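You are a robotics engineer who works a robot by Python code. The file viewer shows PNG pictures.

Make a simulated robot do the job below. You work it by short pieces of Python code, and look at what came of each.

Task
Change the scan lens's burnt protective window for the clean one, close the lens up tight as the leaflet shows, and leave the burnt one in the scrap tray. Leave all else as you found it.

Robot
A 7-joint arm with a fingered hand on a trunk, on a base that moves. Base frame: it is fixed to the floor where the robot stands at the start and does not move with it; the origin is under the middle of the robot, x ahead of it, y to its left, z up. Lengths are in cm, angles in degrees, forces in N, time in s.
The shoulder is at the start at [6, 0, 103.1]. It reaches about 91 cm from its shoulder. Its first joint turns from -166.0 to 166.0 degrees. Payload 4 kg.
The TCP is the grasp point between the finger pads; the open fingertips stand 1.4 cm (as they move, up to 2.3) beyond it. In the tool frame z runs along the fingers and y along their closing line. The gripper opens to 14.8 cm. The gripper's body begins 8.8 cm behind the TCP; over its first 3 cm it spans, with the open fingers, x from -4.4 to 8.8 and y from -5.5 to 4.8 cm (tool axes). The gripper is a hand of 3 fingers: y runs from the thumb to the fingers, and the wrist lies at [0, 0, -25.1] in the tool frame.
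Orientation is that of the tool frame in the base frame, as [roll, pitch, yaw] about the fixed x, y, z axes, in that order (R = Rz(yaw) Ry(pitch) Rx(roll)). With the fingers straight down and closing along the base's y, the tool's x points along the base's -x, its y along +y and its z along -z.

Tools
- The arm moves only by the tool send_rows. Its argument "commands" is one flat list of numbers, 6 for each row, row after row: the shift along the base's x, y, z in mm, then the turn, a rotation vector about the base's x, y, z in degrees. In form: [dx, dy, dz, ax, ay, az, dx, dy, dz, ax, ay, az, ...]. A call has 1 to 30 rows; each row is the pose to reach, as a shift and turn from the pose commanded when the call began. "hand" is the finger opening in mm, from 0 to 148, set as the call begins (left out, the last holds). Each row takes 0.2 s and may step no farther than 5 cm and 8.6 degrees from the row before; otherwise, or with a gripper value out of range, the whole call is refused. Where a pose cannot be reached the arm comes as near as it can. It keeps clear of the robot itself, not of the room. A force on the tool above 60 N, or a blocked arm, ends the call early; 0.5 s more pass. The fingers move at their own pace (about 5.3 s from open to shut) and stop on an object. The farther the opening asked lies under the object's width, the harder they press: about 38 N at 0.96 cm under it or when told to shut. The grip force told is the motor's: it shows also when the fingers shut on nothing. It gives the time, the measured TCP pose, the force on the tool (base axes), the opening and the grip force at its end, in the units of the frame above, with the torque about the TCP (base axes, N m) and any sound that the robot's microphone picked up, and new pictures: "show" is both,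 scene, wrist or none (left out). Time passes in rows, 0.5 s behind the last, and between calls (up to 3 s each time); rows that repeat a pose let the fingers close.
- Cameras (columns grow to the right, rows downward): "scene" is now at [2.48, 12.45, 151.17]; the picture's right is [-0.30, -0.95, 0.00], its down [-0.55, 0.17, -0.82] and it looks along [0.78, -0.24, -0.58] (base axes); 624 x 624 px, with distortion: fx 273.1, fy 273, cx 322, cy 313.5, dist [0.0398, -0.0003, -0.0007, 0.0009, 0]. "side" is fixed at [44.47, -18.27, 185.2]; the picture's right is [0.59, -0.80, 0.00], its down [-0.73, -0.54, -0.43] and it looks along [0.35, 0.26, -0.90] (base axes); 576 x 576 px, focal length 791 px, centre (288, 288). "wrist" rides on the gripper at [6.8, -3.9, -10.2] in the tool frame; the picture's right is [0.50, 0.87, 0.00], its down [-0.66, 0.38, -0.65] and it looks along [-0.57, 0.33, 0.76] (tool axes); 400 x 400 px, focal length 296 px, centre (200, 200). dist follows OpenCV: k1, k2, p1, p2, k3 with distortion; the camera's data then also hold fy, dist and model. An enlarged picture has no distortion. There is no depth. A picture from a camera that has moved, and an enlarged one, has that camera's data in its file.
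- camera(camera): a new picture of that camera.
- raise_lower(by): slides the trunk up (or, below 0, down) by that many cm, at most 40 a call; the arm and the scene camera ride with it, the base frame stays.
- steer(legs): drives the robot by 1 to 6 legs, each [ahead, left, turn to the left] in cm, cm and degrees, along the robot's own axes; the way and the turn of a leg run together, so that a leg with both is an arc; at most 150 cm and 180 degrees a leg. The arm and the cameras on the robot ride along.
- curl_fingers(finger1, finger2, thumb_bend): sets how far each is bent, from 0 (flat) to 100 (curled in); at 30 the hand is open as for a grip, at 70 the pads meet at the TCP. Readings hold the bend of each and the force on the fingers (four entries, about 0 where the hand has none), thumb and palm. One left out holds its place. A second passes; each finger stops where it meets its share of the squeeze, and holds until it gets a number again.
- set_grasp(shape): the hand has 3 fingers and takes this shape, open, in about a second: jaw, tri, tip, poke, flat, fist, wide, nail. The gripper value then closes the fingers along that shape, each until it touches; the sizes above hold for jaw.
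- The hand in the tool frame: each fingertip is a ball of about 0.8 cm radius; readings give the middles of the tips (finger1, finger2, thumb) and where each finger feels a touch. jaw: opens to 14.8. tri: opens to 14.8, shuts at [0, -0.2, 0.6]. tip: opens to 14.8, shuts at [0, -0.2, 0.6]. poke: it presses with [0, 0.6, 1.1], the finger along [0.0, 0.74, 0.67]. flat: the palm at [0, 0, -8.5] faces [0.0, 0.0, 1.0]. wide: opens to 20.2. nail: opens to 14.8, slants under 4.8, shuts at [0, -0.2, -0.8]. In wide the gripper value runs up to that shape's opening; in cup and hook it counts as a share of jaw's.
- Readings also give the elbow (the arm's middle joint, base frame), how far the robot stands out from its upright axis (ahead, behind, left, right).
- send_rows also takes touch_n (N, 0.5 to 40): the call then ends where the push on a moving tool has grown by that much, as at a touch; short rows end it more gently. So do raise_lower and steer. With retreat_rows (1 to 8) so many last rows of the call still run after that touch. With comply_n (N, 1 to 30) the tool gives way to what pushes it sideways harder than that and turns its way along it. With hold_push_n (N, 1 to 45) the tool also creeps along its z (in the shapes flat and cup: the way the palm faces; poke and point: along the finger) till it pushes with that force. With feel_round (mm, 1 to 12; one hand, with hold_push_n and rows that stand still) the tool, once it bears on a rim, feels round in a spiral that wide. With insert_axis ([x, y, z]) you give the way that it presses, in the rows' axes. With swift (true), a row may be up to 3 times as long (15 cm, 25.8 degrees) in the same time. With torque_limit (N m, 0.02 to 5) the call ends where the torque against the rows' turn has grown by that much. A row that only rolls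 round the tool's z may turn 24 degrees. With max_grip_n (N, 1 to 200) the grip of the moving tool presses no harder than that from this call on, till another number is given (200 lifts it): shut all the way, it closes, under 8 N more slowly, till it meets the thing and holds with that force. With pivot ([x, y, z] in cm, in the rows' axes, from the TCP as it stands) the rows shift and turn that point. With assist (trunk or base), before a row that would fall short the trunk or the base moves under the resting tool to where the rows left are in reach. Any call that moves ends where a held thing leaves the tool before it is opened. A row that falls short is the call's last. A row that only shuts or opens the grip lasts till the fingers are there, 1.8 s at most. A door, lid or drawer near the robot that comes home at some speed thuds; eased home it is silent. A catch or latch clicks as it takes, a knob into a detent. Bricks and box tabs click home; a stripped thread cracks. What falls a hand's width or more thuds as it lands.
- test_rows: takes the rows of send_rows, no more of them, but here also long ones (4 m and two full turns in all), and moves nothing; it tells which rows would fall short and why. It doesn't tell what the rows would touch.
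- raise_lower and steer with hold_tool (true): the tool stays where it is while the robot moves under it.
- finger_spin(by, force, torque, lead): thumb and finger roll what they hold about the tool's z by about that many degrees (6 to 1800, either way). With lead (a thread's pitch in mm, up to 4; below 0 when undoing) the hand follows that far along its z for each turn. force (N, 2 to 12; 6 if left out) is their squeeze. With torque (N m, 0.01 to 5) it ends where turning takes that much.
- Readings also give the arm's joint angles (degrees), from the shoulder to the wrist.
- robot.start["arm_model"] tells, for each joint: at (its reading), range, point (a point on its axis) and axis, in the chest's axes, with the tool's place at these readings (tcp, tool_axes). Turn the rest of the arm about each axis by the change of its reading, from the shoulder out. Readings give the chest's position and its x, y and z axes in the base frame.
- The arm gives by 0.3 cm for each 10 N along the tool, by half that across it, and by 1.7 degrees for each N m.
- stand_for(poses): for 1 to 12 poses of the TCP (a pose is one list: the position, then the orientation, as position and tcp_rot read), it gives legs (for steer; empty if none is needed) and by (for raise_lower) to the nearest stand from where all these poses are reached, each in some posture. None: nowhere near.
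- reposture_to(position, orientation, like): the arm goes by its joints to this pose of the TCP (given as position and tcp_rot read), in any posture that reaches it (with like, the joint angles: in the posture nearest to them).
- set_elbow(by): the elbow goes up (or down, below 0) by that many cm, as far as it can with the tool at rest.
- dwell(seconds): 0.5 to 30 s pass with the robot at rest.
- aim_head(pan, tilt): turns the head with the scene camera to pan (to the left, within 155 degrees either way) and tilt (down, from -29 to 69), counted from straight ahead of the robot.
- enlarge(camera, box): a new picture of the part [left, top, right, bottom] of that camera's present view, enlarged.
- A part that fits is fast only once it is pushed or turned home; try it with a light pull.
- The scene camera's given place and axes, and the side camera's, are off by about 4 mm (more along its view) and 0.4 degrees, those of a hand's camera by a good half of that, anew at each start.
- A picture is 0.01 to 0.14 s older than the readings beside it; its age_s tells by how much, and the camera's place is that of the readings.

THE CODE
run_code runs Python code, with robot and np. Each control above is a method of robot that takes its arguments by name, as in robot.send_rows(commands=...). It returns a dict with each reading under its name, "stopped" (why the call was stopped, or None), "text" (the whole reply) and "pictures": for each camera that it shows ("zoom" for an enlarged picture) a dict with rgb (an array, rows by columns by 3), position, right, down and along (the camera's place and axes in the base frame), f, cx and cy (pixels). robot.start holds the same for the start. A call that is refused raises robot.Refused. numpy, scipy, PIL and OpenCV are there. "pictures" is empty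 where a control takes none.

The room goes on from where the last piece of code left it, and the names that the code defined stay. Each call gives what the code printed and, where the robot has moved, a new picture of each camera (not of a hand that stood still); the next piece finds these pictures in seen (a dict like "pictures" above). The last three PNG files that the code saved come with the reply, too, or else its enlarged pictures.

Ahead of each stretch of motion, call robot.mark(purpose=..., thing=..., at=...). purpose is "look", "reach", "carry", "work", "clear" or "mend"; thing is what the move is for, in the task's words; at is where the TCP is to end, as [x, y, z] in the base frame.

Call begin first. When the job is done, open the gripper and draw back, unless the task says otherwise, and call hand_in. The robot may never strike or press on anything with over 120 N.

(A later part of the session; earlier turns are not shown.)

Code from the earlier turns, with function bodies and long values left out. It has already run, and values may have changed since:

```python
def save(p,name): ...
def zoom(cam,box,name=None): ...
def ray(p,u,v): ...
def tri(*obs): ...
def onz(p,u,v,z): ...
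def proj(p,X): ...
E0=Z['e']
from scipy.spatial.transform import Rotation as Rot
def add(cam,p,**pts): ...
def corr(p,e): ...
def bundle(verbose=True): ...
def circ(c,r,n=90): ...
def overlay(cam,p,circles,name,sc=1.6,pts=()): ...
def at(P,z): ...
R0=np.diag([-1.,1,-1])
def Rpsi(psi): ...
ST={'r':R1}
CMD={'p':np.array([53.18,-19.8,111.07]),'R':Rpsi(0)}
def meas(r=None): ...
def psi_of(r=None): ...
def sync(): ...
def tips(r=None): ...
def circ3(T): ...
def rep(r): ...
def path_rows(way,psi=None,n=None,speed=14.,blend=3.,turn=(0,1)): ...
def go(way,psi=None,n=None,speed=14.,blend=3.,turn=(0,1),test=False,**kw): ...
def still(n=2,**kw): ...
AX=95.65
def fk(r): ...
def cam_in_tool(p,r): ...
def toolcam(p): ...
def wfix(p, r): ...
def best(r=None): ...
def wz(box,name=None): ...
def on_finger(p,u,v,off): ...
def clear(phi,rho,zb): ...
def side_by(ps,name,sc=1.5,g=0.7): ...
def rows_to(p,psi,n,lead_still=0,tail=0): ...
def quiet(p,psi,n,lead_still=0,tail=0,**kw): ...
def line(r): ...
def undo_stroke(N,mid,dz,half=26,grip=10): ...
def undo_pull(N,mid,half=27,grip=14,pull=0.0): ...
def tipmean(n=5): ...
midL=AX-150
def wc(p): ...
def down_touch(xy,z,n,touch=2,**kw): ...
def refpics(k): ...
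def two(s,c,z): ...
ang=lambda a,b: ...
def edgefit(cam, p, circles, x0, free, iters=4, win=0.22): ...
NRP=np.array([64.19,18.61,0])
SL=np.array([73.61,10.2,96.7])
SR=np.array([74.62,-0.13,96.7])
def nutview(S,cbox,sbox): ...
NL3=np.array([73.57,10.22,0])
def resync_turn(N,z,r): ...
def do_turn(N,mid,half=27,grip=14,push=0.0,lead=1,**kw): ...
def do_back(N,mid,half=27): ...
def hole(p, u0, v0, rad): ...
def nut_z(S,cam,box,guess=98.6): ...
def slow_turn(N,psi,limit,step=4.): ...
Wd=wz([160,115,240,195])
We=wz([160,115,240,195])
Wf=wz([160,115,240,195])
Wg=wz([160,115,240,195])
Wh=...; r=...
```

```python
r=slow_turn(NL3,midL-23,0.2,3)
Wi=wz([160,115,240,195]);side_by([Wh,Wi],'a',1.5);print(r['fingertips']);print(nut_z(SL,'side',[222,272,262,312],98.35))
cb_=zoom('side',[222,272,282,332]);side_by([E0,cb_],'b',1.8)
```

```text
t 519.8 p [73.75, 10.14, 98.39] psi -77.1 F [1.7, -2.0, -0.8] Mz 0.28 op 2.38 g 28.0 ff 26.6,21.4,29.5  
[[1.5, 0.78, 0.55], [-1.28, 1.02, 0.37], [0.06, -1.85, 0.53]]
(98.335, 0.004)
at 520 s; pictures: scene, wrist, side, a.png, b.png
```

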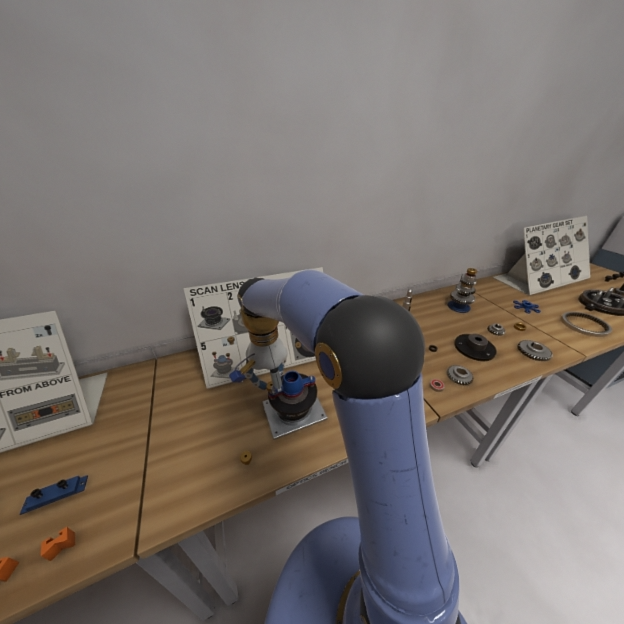

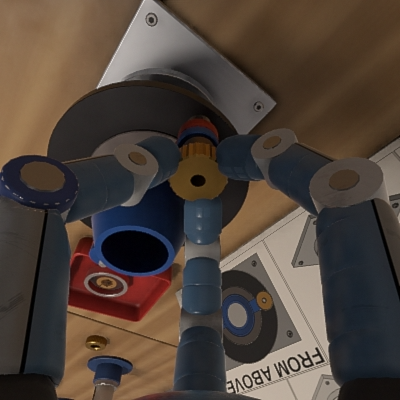

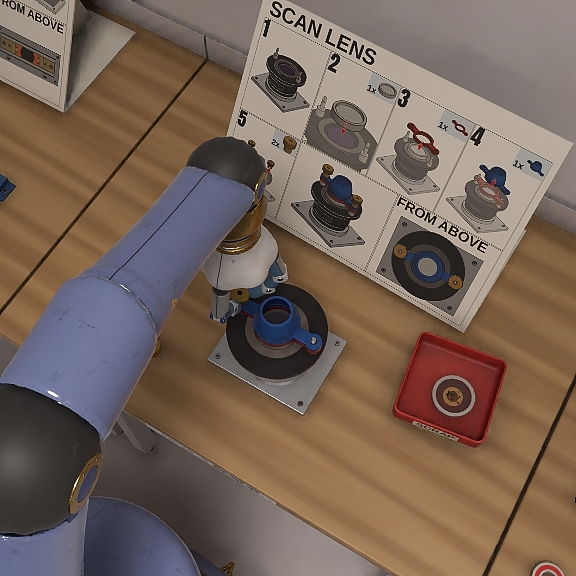

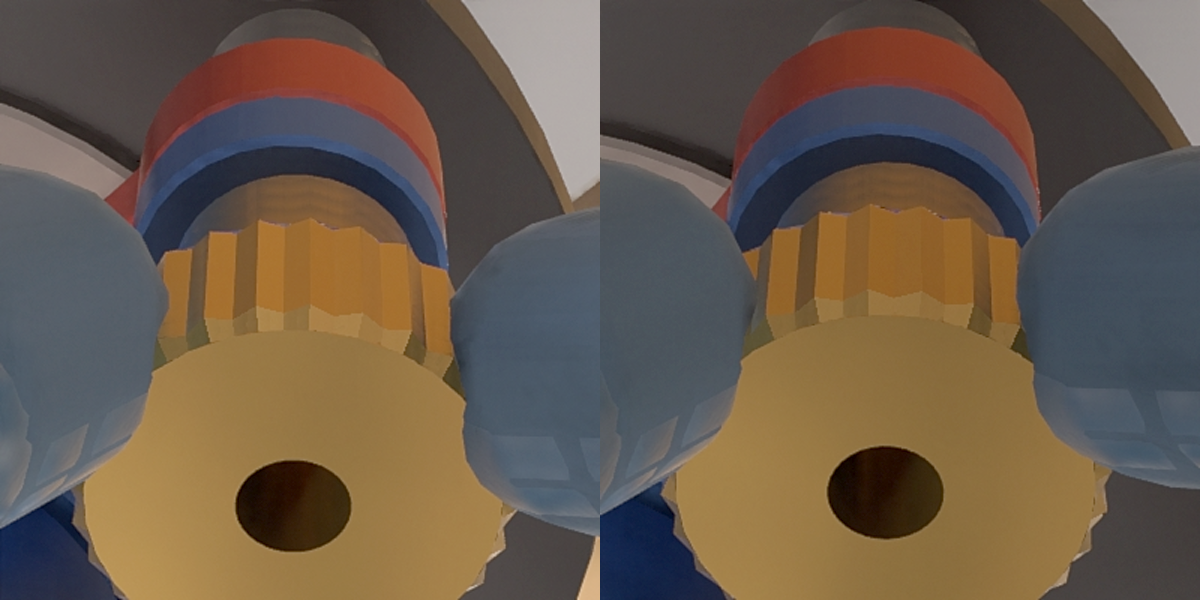

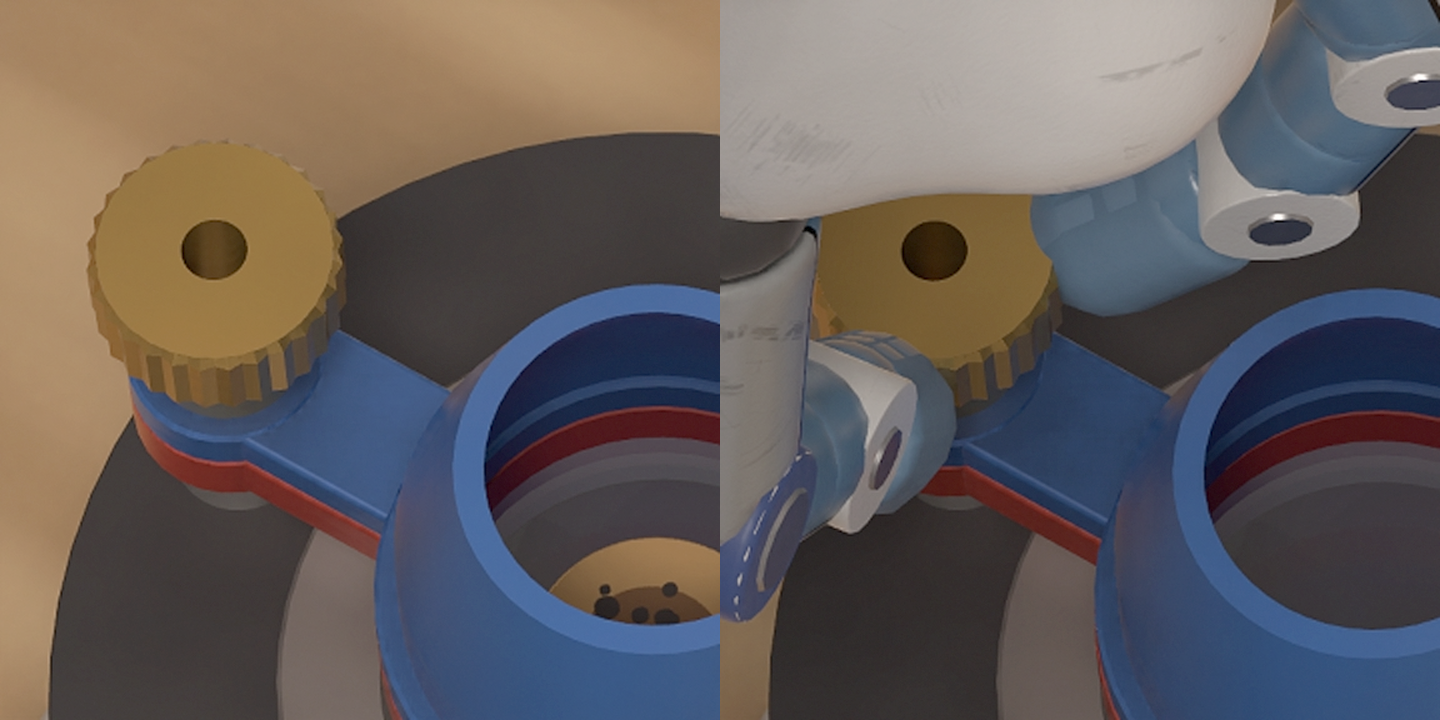

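```python
print(hole(E0,171.5,200,40),hole(cb_,171.5,200,40))
robot.mark(purpose='clear',thing='left knurled nut',at=list(at(NL3,102)))
r=robot.send_rows(commands=[0]*6,hand=35,max_grip_n=12);ST['r']=r;print(line(r),tipmean(),CMD['p'])
robot.mark(purpose='reach',thing='right knurled nut',at=list(at(NRP,87.55)))
way=[at(NL3,103),at(NRP,102),at(NRP,89.4)]
go(way,psi=-10,blend=4,turn=(0.12,0.95),n=20)
W12=wz([120,80,280,240]);print(W12['tcp'],tipmean())
overlay('wrist',W12,[(at(NRP,87.44),1.25),(at(NRP,87.44),0.33),(at(W12['tcp'],87.44),1.25)],'a',2)
s=zoom('side',[222,272,282,332]);side_by([E0,s],'b',1.5);print(hole(s,171.5,200,40))
```

```text
(np.float64(171.3668993020937), np.float64(199.95064805583252)) (np.float64(171.36454183266932), np.float64(200.78187250996015))
t 521.8 p [73.61, 10.31, 98.49] psi -77.5 F [0.0, 0.4, -0.2] Mz -0.01 op 3.49 g 0.0 ff 0.1,0.1,0.0  {'mean force': [0.78, -0.63, -0.85]} [73.55 10.16 97.87] [73.57 10.22 98.48]
t 526.9 pos [64.16, 18.55, 89.43] rot [ -0.2  -0.1 -10.1] F [0.5, 0.2, 0.4] M [0.0, -0.02, -0.05] open 3.49 grip 0.0 stopped None
   ff [0.1, 0.0, 0.0, 0.0, 0.0, 0.1] tips [[2.22, 1.16, 0.55], [-2.26, 1.29, 0.6], [-0.04, -2.41, 0.55]] centre [64.23 18.64 88.86] 2.51 q [-13.7, 16.2, 17.9, 119.0, -7.1, 45.9, -44.1]
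    {"joints allow a turn about the tool's z of": [230.0, -180.0]}
[64.21 18.62 89.42] [64.19 18.53 88.79]
(np.float64(171.34580838323353), np.float64(200.0129740518962))
at 527 s; pictures: scene, wrist, side, a.png, b.png
```

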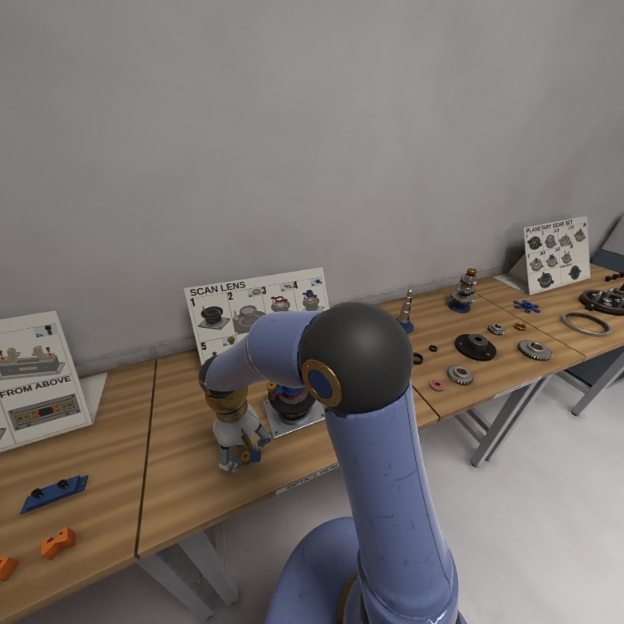

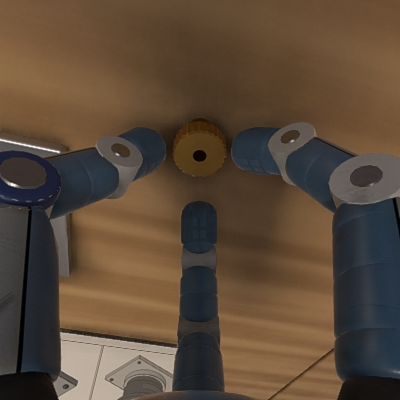

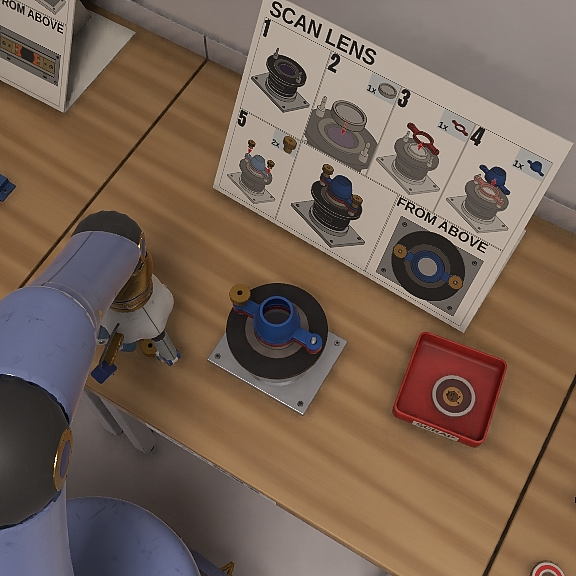

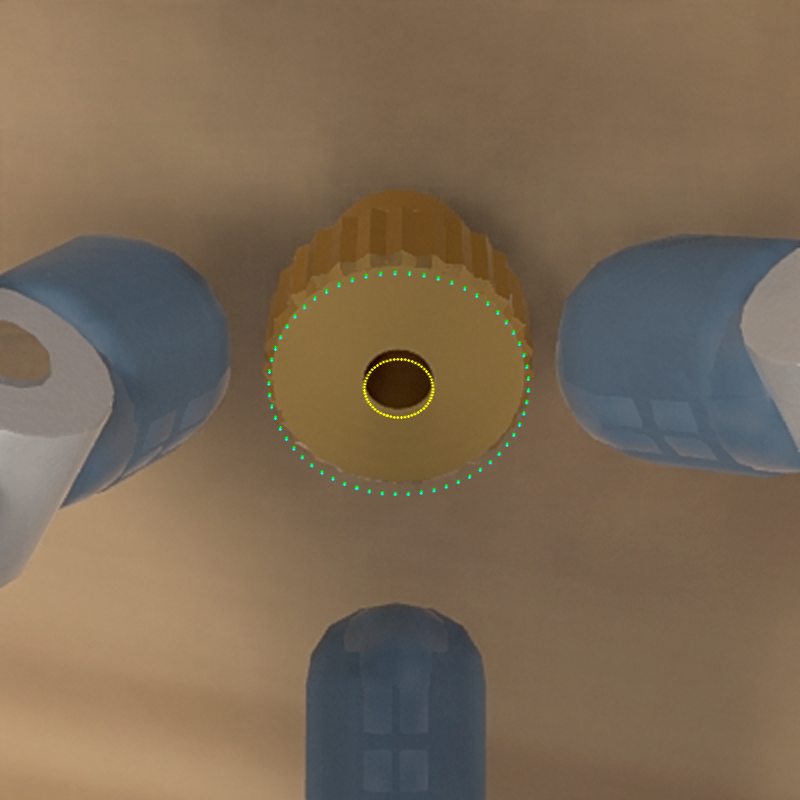

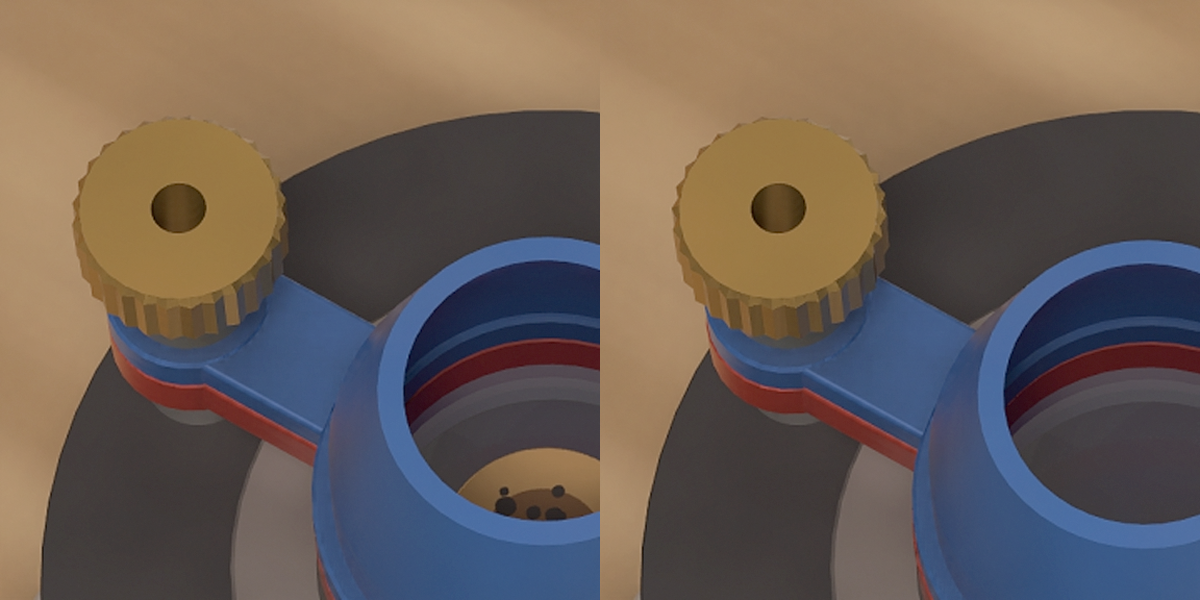

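```python
NRP2=NRP+[-0.06,0.0,0]
go([at(NRP2,87.55)],n=3,hand=32)
r=robot.send_rows(commands=[0]*12,hand=14,max_grip_n=12);rep(r)
Wn=wz([140,100,260,220]);print(hole(Wn,199,277,36))
assert 1.9<r['opening']<2.6 and min(r['finger forces'][0],r['finger forces'][1],r['finger forces'][4])>4
NR2=np.array([74.62,-0.11,0]);midR=AX-90
robot.mark(purpose='carry',thing='right knurled nut, onto its stud',at=list(at(NR2,98.9)))
way=[at(NRP2,99),[66,12,105],at(NR2,105),at(NR2,99.7)]
go(way,psi=midR+27,blend=4,turn=(0.3,0.9),test=True)
r=go(way,psi=midR+27,blend=4,turn=(0.3,0.9))
BR=[290,353,330,393]
w,c,s=nutview(SR,BR,[285,300,345,360])
```

```text
t 528.1 pos [64.01, 18.57, 87.63] rot [ -0.2  -0.1 -10.2] F [0.5, 1.1, 0.5] M [-0.02, 0.0, 0.01] open 3.17 grip 0.0 stopped None
   ff [0.0, 0.0, 0.0, 0.1, 0.0, 0.0] tips [[2.05, 1.13, 0.58], [-2.1, 1.25, 0.63], [-0.01, -2.45, 0.66]] centre [64.06 18.52 87.01] 2.41 q [-14.1, 18.1, 17.4, 120.4, -8.1, 42.6, -43.2]
    {"joints allow a turn about the tool's z of": [280.0, -180.0]}
t 529.6 pos [64.02, 18.58, 87.62] rot [ -0.2  -0.1 -10.2] F [0.1, 0.3, 0.1] M [0.01, -0.01, 0.02] open 2.23 grip 8.6 stopped None
   ff [7.2, 7.8, 0.0, 0.0, 7.5, 0.1] tips [[1.56, 0.96, 0.46], [-1.64, 0.96, 0.52], [0.09, -1.8, 0.62]] centre [64.07 18.61 87.09] 1.85 q [-14.1, 18.1, 17.4, 120.4, -8.1, 42.6, -43.1]
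    {'mean force': [0.04, -0.19, 0.19], 'touch': [[1.1, 0.8, 0.51], [-1.19, 0.59, 0.61], [0.13, -1.27, 0.48]], "joints allow a turn about the tool's z of": [280.0, -180.0]}
(np.float64(199.86240786240785), np.float64(276.9189189189189))
every row is in reach
fingertips at the last pose, as now bent (base frame): [[72.8, -0.3, 99.1], [75.5, 1.5, 99.1], [75.6, -1.7, 99.1]]
t 533.7 pos [74.52, -0.26, 99.73] rot [-0.2  0.3 32.4] F [0.0, 0.1, -1.7] M [-0.03, 0.03, 0.02] open 2.32 grip 8.5 stopped None
   ff [7.0, 7.6, 0.0, 0.0, 7.3, 0.1] tips [[1.63, 0.92, 0.51], [-1.62, 0.93, 0.52], [-0.06, -1.82, 0.49]] centre [74.5  -0.24 99.22] 1.85 q [7.8, 15.8, 9.2, 98.2, -3.0, 66.4, -120.1]
    {'touch': [[1.09, 0.82, 0.52], [-1.26, 0.43, 0.55], [0.11, -1.27, 0.45]], "joints allow a turn about the tool's z of": [350.0, -60.0]}
[74.59 -0.29 99.7 ]
at 534 s; pictures: scene, wrist, side, a.png, b.png, c.png
```

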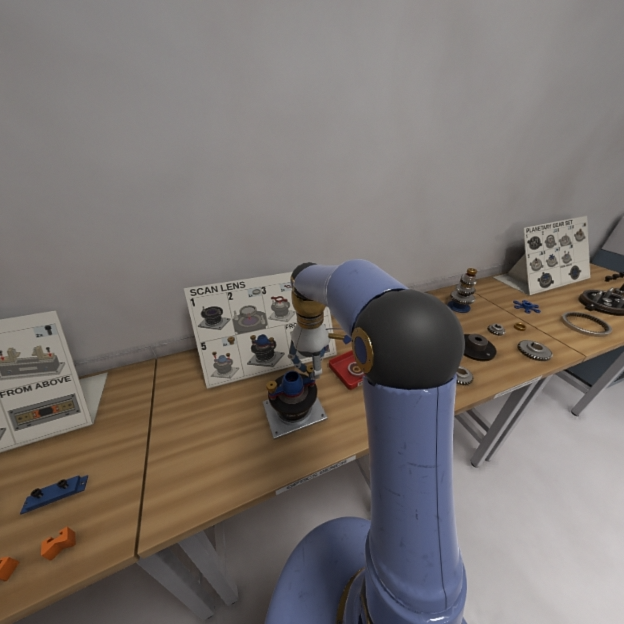

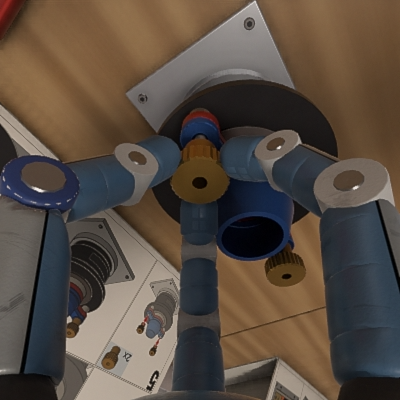

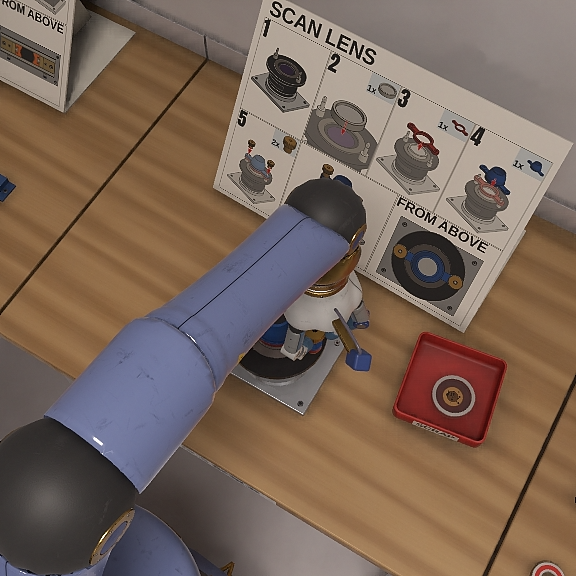

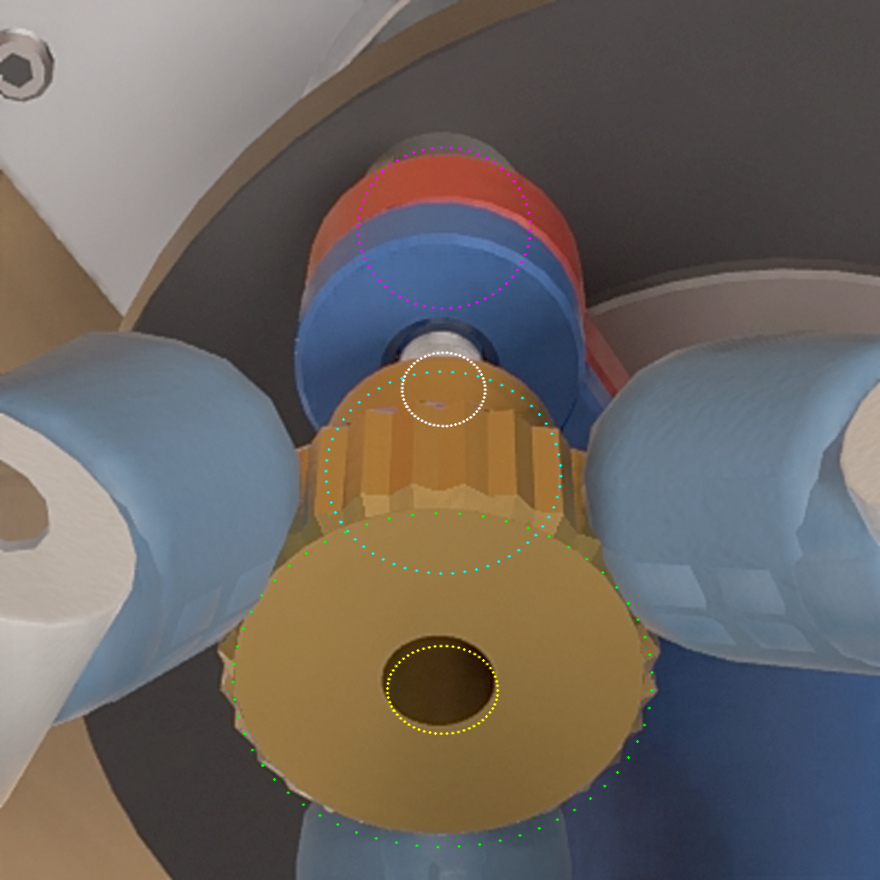

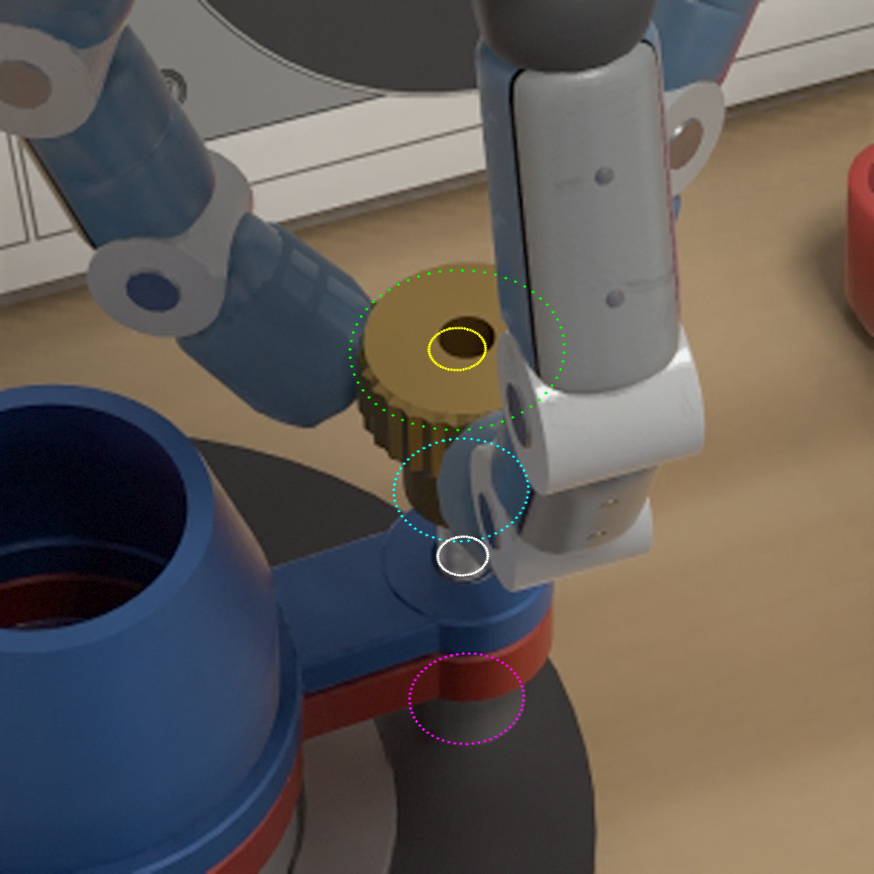

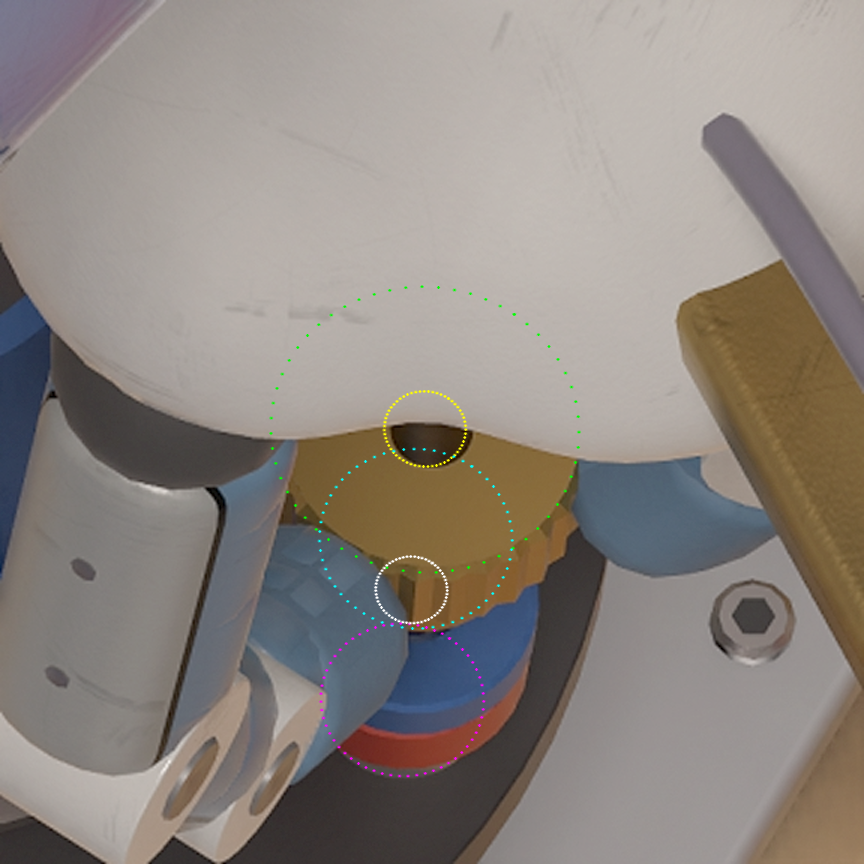

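```python
P,_=tri((corr(s,'side'),431.5/1.5,429/1.5),(corr(c,'scene'),467/1.4,336.5/1.4));print(P,_,tipmean())
NR2=NR2+0.55*np.r_[(SR-P)[:2],0];print(NR2)
r=go([at(NR2,99.55),at(NR2,98.75)],n=6,blend=0.05,touch_n=3)
if r['stopped']: CMD['p']=at(NR2,(tipmean()[2]+0.55+r['position'][2])/2)
w,c,s=nutview(SR,BR,[285,300,345,360]);print(nut_z(SR,'scene',BR,98.8))
```

```text
[74.56 -0.23 99.8 ] [0.01, 0.01] [74.61 -0.18 99.12]
[74.65 -0.05  0.  ]
t 539.3 pos [74.67, -0.15, 98.74] rot [-0.2  0.2 32.3] F [-1.5, -0.1, -0.5] M [0.03, -0.02, -0.01] open 2.32 grip 8.1 stopped None
   ff [7.0, 6.9, 0.1, 0.1, 7.1, 0.0] tips [[1.68, 1.06, 0.55], [-1.61, 0.89, 0.54], [-0.06, -1.82, 0.49]] centre [74.57 -0.15 98.21] 1.89 q [7.7, 16.4, 9.3, 99.1, -3.1, 64.8, -119.8]
    {'touch': [[1.08, 0.79, 0.5], [-1.14, 0.55, 0.6], [0.12, -1.26, 0.49]], "joints allow a turn about the tool's z of": [350.0, -60.0]}
[74.7  -0.17 98.74]
(98.785, 0.032)
at 541 s; pictures: scene, wrist, side, a.png, b.png, c.png
```

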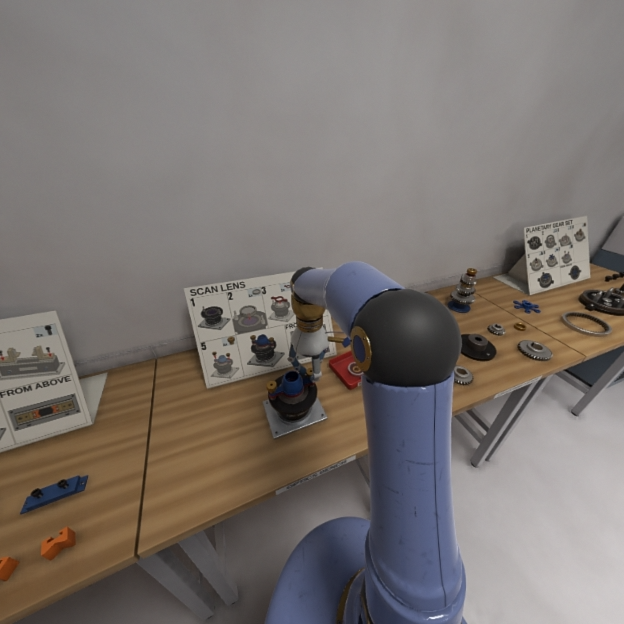

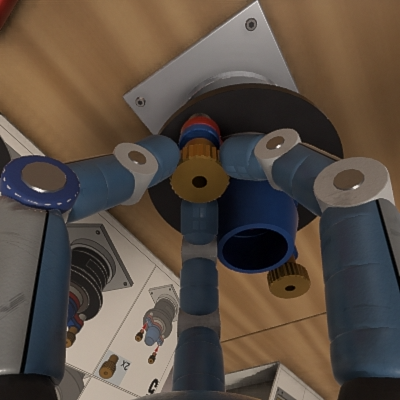

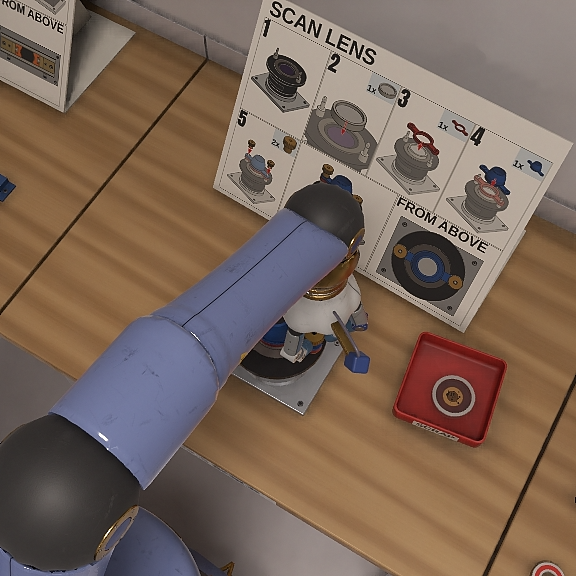

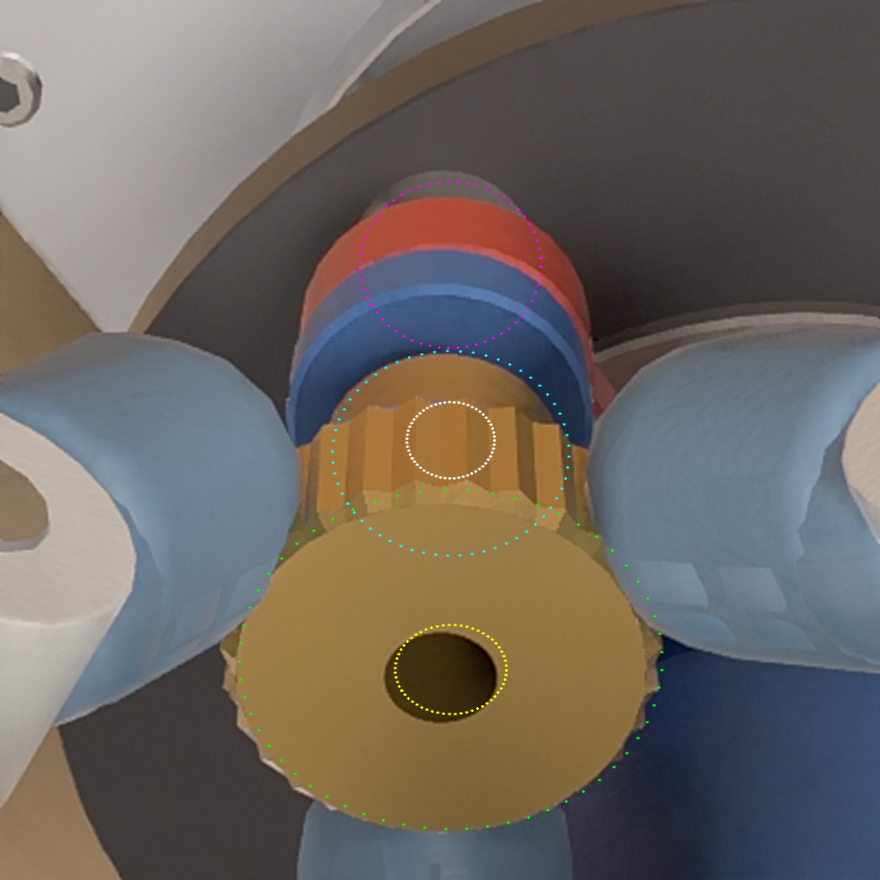

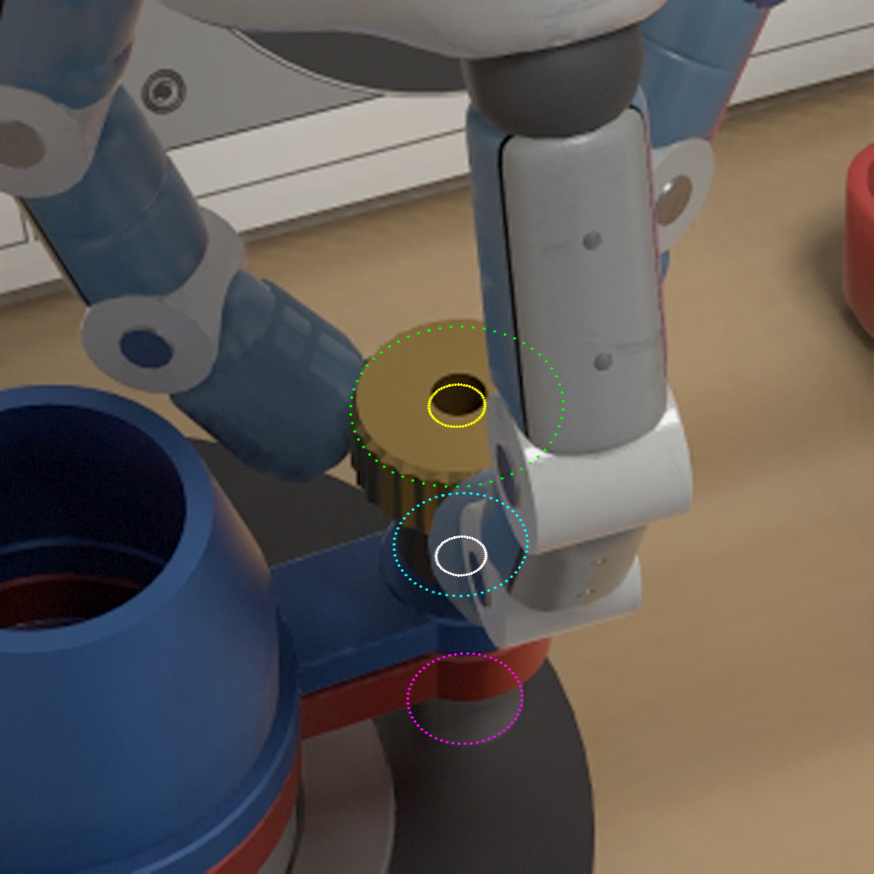

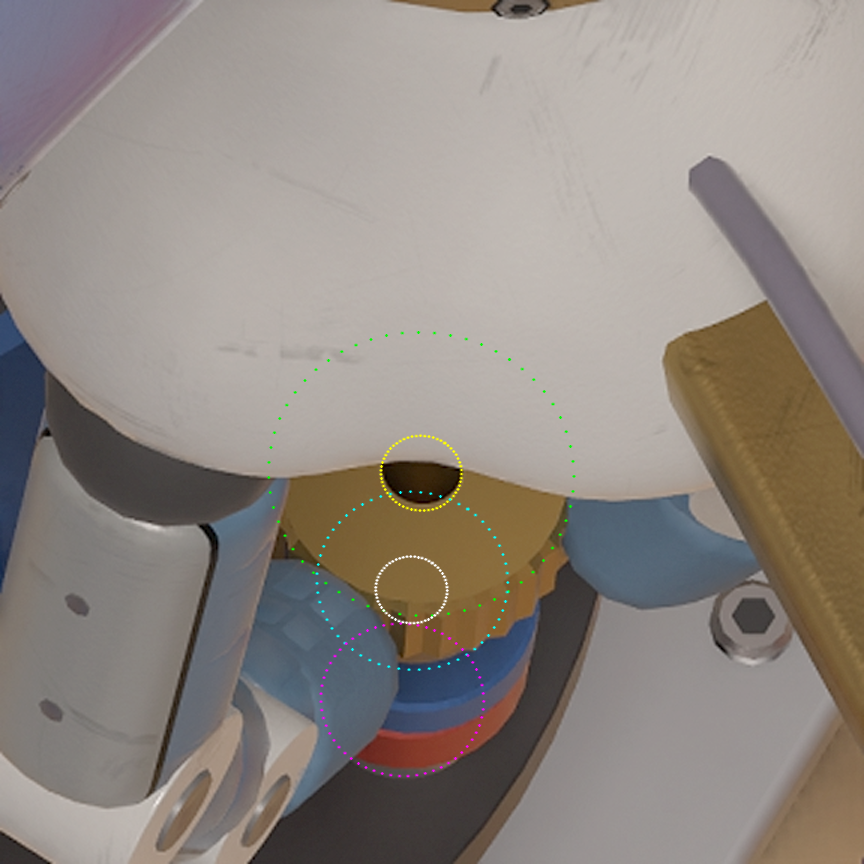

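```python
NR3=np.array([74.62,-0.07,0]);c0,w0=c,w
robot.mark(purpose='work',thing='right knurled nut (screw on)',at=list(at(NR3,98.48)))
NZ={'z':98.88,'n':0}
r=do_turn(NR3,midR,28,push=0.27,lead=0,torque_limit=0.3)
for i in range(6):
    if r['stopped'] or not 1.9<r['opening']<2.7: break
    r=do_back(NR3,midR,28);zn=nut_z(SR,'scene',BR,98.75);print('    ',zn)
    if r['stopped'] or zn[1]>0.12 or zn[0]>98.9: break
    r=do_turn(NR3,midR,28,push=0.12,torque_limit=0.3)
c=zoom('scene',BR);w=wz([140,90,260,210]);side_by([c0,c],'a');side_by([w0,w],'b')
```

```text
1 98.86 t 542.1 p [74.65, -0.11, 98.69] psi -22.6 F [-0.4, -3.5, 2.0] Mz 0.06 op 2.26 g 14.3 ff 10.6,11.0,13.5  
     (98.77, 0.037)
2 98.85 t 546.0 p [74.59, -0.15, 98.75] psi -22.9 F [2.2, -1.0, 0.6] Mz 0.03 op 2.36 g 13.6 ff 11.8,12.4,13.0  
     (98.755, 0.03)
3 98.83 t 550.5 p [74.6, -0.13, 98.62] psi -22.7 F [2.1, -1.2, -0.3] Mz 0.03 op 2.46 g 9.7 ff 8.9,9.3,10.0  
     (98.735, 0.032)
4 98.82 t 555.0 p [74.76, -0.19, 98.8] psi -23.0 F [4.4, 1.0, -0.1] Mz 0.05 op 2.38 g 13.8 ff 11.2,13.3,11.3  
     (98.72, 0.022)
5 98.8 t 559.2 p [74.64, -0.07, 98.64] psi -22.8 F [1.2, -0.1, 2.2] Mz 0.05 op 2.53 g 14.2 ff 11.9,11.8,11.5  
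     (98.71, 0.034)
6 98.79 t 563.2 p [74.66, -0.08, 98.64] psi -22.7 F [0.4, -0.7, -0.2] Mz 0.03 op 2.31 g 9.6 ff 12.1,11.1,11.9  
     (98.7, 0.02)
7 98.77 t 567.5 p [74.69, -0.12, 98.64] psi -22.6 F [0.2, 0.2, 0.7] Mz 0.02 op 2.38 g 10.2 ff 9.7,9.6,10.0
at 567 s; pictures: scene, wrist, side, a.png, b.png
```

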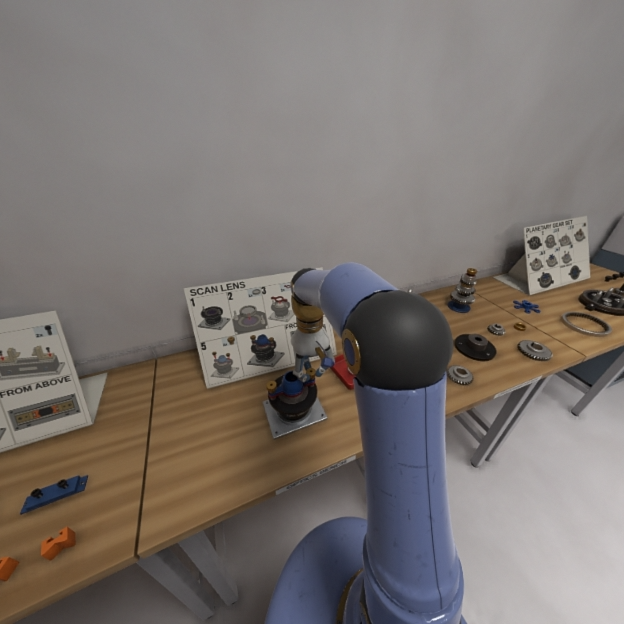

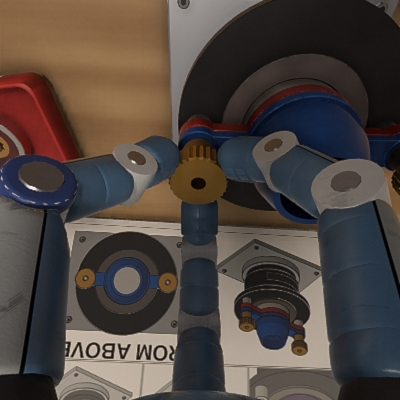

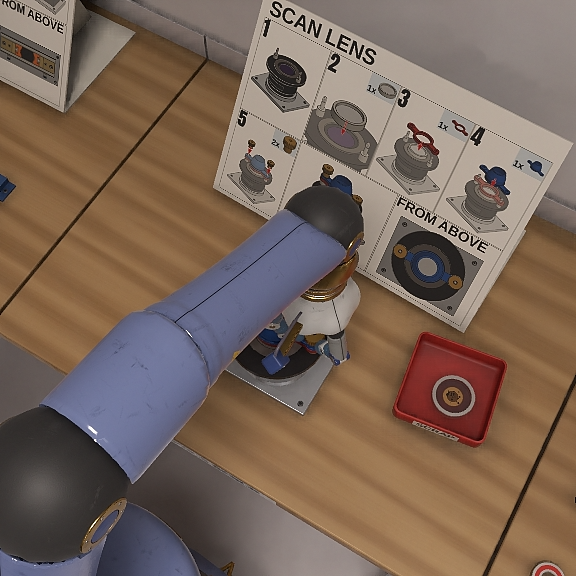

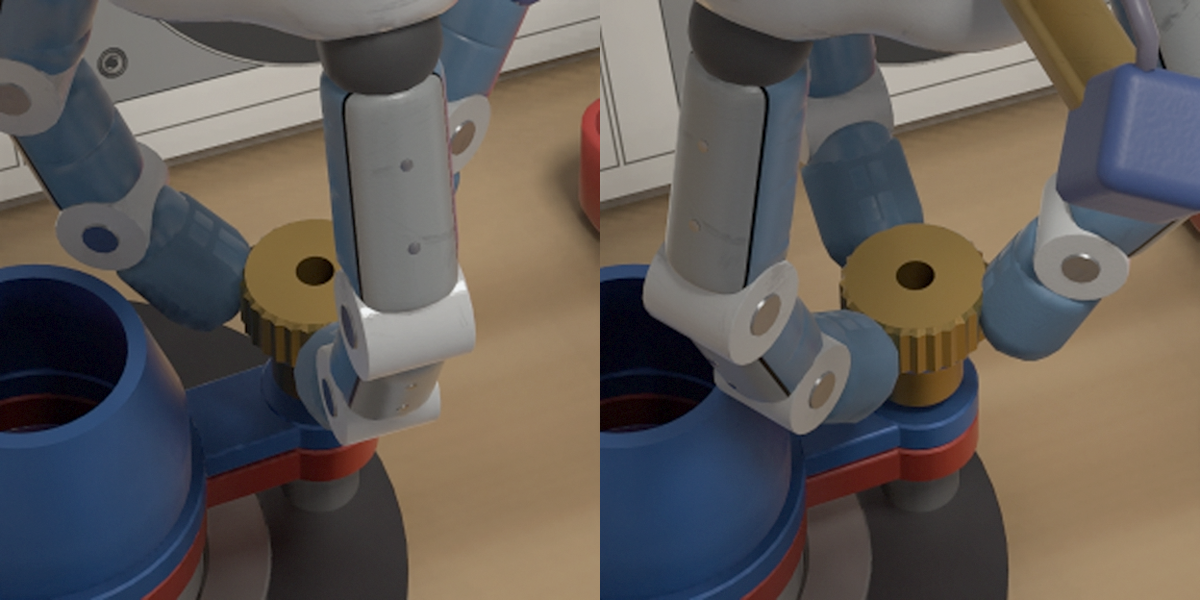

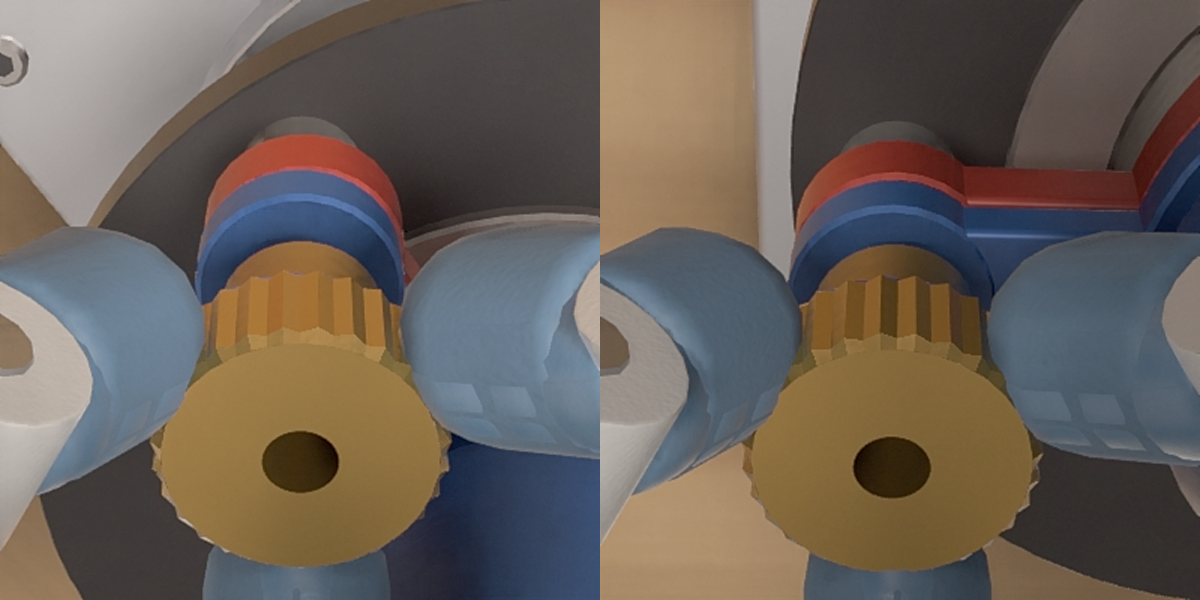

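```python
NR3=np.array([74.65,-0.08,0])
for i in range(21):
    half=28 if NZ['z']>98.65 else 27
    r=do_back(NR3,midR,half)
    if r['stopped']: break
    r=do_turn(NR3,midR,half,push=0.04,torque_limit=0.2);zn=nut_z(SR,'scene',BR,NZ['z']-0.1);print('    ',zn)
    if r['stopped'] or not 1.9<r['opening']<2.7 or r['moment'][2]>0.1: break
c=zoom('scene',BR);w=wz([140,90,260,210]);side_by([c0,c],'a');side_by([w0,w],'b')
```

```text
8 98.76 t 571.8 p [74.69, -0.2, 98.76] psi -22.6 F [-0.5, -1.3, 0.1] Mz 0.02 op 2.26 g 14.3 ff 11.8,11.0,12.3  
     (98.67, 0.032)
9 98.74 t 576.1 p [74.72, -0.2, 98.62] psi -22.7 F [3.5, -1.8, 1.2] Mz 0.01 op 2.2 g 14.0 ff 11.2,13.8,12.9  
     (98.64, 0.029)
10 98.73 t 580.3 p [74.7, -0.17, 98.57] psi -22.7 F [-1.4, -0.6, 0.4] Mz 0.03 op 2.28 g 9.7 ff 8.9,9.2,9.1  
     (98.63, 0.014)
11 98.71 t 584.5 p [74.63, -0.17, 98.46] psi -22.5 F [2.0, -1.2, 0.7] Mz 0.0 op 2.22 g 13.9 ff 11.4,12.7,12.5  
     (98.62, 0.024)
12 98.7 t 588.9 p [74.66, -0.13, 98.51] psi -22.7 F [0.0, -0.2, 0.2] Mz 0.02 op 2.17 g 9.7 ff 9.3,9.2,9.9  
     (98.6, 0.026)
13 98.68 t 593.2 p [74.64, -0.07, 98.51] psi -22.4 F [-1.4, -0.6, 0.5] Mz 0.02 op 2.31 g 14.7 ff 13.1,12.5,12.2  
     (98.6, 0.03)
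14 98.67 t 597.4 p [74.62, -0.24, 98.46] psi -22.9 F [-1.3, -2.3, 0.2] Mz 0.05 op 1.98 g 13.7 ff 12.4,11.4,15.2  
     (98.57, 0.03)
15 98.65 t 601.7 p [74.51, -0.21, 98.42] psi -22.7 F [1.2, -1.7, 0.1] Mz 0.02 op 2.25 g 13.9 ff 10.8,11.5,12.7  
     (98.56, 0.031)
16 98.64 t 606.0 p [74.65, -0.17, 98.48] psi -22.5 F [0.6, -0.9, 1.0] Mz 0.03 op 2.27 g 9.6 ff 10.1,10.1,10.8  
     (98.545, 0.02)
17 98.62 t 610.5 p [74.73, -0.12, 98.41] psi -21.8 F [-2.2, -3.0, 0.6] Mz 0.04 op 2.37 g 14.0 ff 11.1,10.6,13.8  
     (98.525, 0.03)
18 98.61 t 615.5 p [74.52, -0.07, 98.47] psi -21.5 F [-0.5, -1.2, -0.3] Mz 0.04 op 2.29 g 13.8 ff 11.8,10.8,12.0  
     (98.515, 0.03)
19 98.59 t 620.1 p [74.67, -0.24, 98.4] psi -21.4 F [0.2, -1.3, -0.9] Mz 0.01 op 2.26 g 10.1 ff 10.4,8.7,9.4  
     (98.5, 0.031)
20 98.58 t 624.2 p [74.59, -0.11, 98.39] psi -21.6 F [-1.3, -1.8, 1.0] Mz 0.03 op 2.19 g 10.6 ff 9.4,9.9,11.9  
     (98.48, 0.012)
21 98.57 t 628.6 p [74.61, -0.2, 98.32] psi -21.9 F [-0.9, -3.7, 0.0] Mz 0.02 op 2.32 g 13.6 ff 10.5,11.0,13.6  
     (98.46, 0.03)
22 98.55 t 633.2 p [74.72, 0.02, 98.35] psi -21.4 F [1.8, -1.1, 0.8] Mz 0.0 op 2.2 g 14.1 ff 11.3,11.9,12.9  
     (98.44, 0.02)
23 98.54 t 637.9 p [74.59, -0.23, 98.46] psi -21.7 F [1.8, -1.9, 0.8] Mz 0.0 op 2.24 g 11.4 ff 11.9,12.1,12.9  
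     (98.44, 0.018)
24 98.52 t 642.6 p [74.71, -0.16, 98.42] psi -21.3 F [-1.3, -0.3, 0.1] Mz 0.04 op 2.2 g 14.1 ff 12.6,10.8,12.4  
     (98.415, 0.036)
25 98.51 t 646.8 p [74.7, -0.12, 98.43] psi -21.6 F [-0.7, -3.0, 0.1] Mz 0.04 op 2.31 g 14.1 ff 11.6,11.1,13.2  
     (98.4, 0.026)
26 98.49 t 650.9 p [74.77, -0.14, 98.4] psi -21.4 F [0.3, -1.5, 1.0] Mz 0.01 op 2.21 g 9.4 ff 11.9,10.3,11.3  
     (98.395, 0.022)
27 98.48 t 655.3 p [74.52, -0.18, 98.27] psi -21.5 F [-0.2, -2.7, -0.2] Mz 0.07 op 2.08 g 14.2 ff 13.1,12.9,15.1  
     (98.38, 0.053)
28 98.46 t 660.3 p [74.63, -0.2, 98.45] psi -20.9 F [0.9, 2.8, 2.4] Mz 0.16 op 2.27 g 14.0 ff 14.1,13.0,11.7  
     (98.36, 0.024)
at 660 s; pictures: scene, wrist, side, a.png, b.png
```

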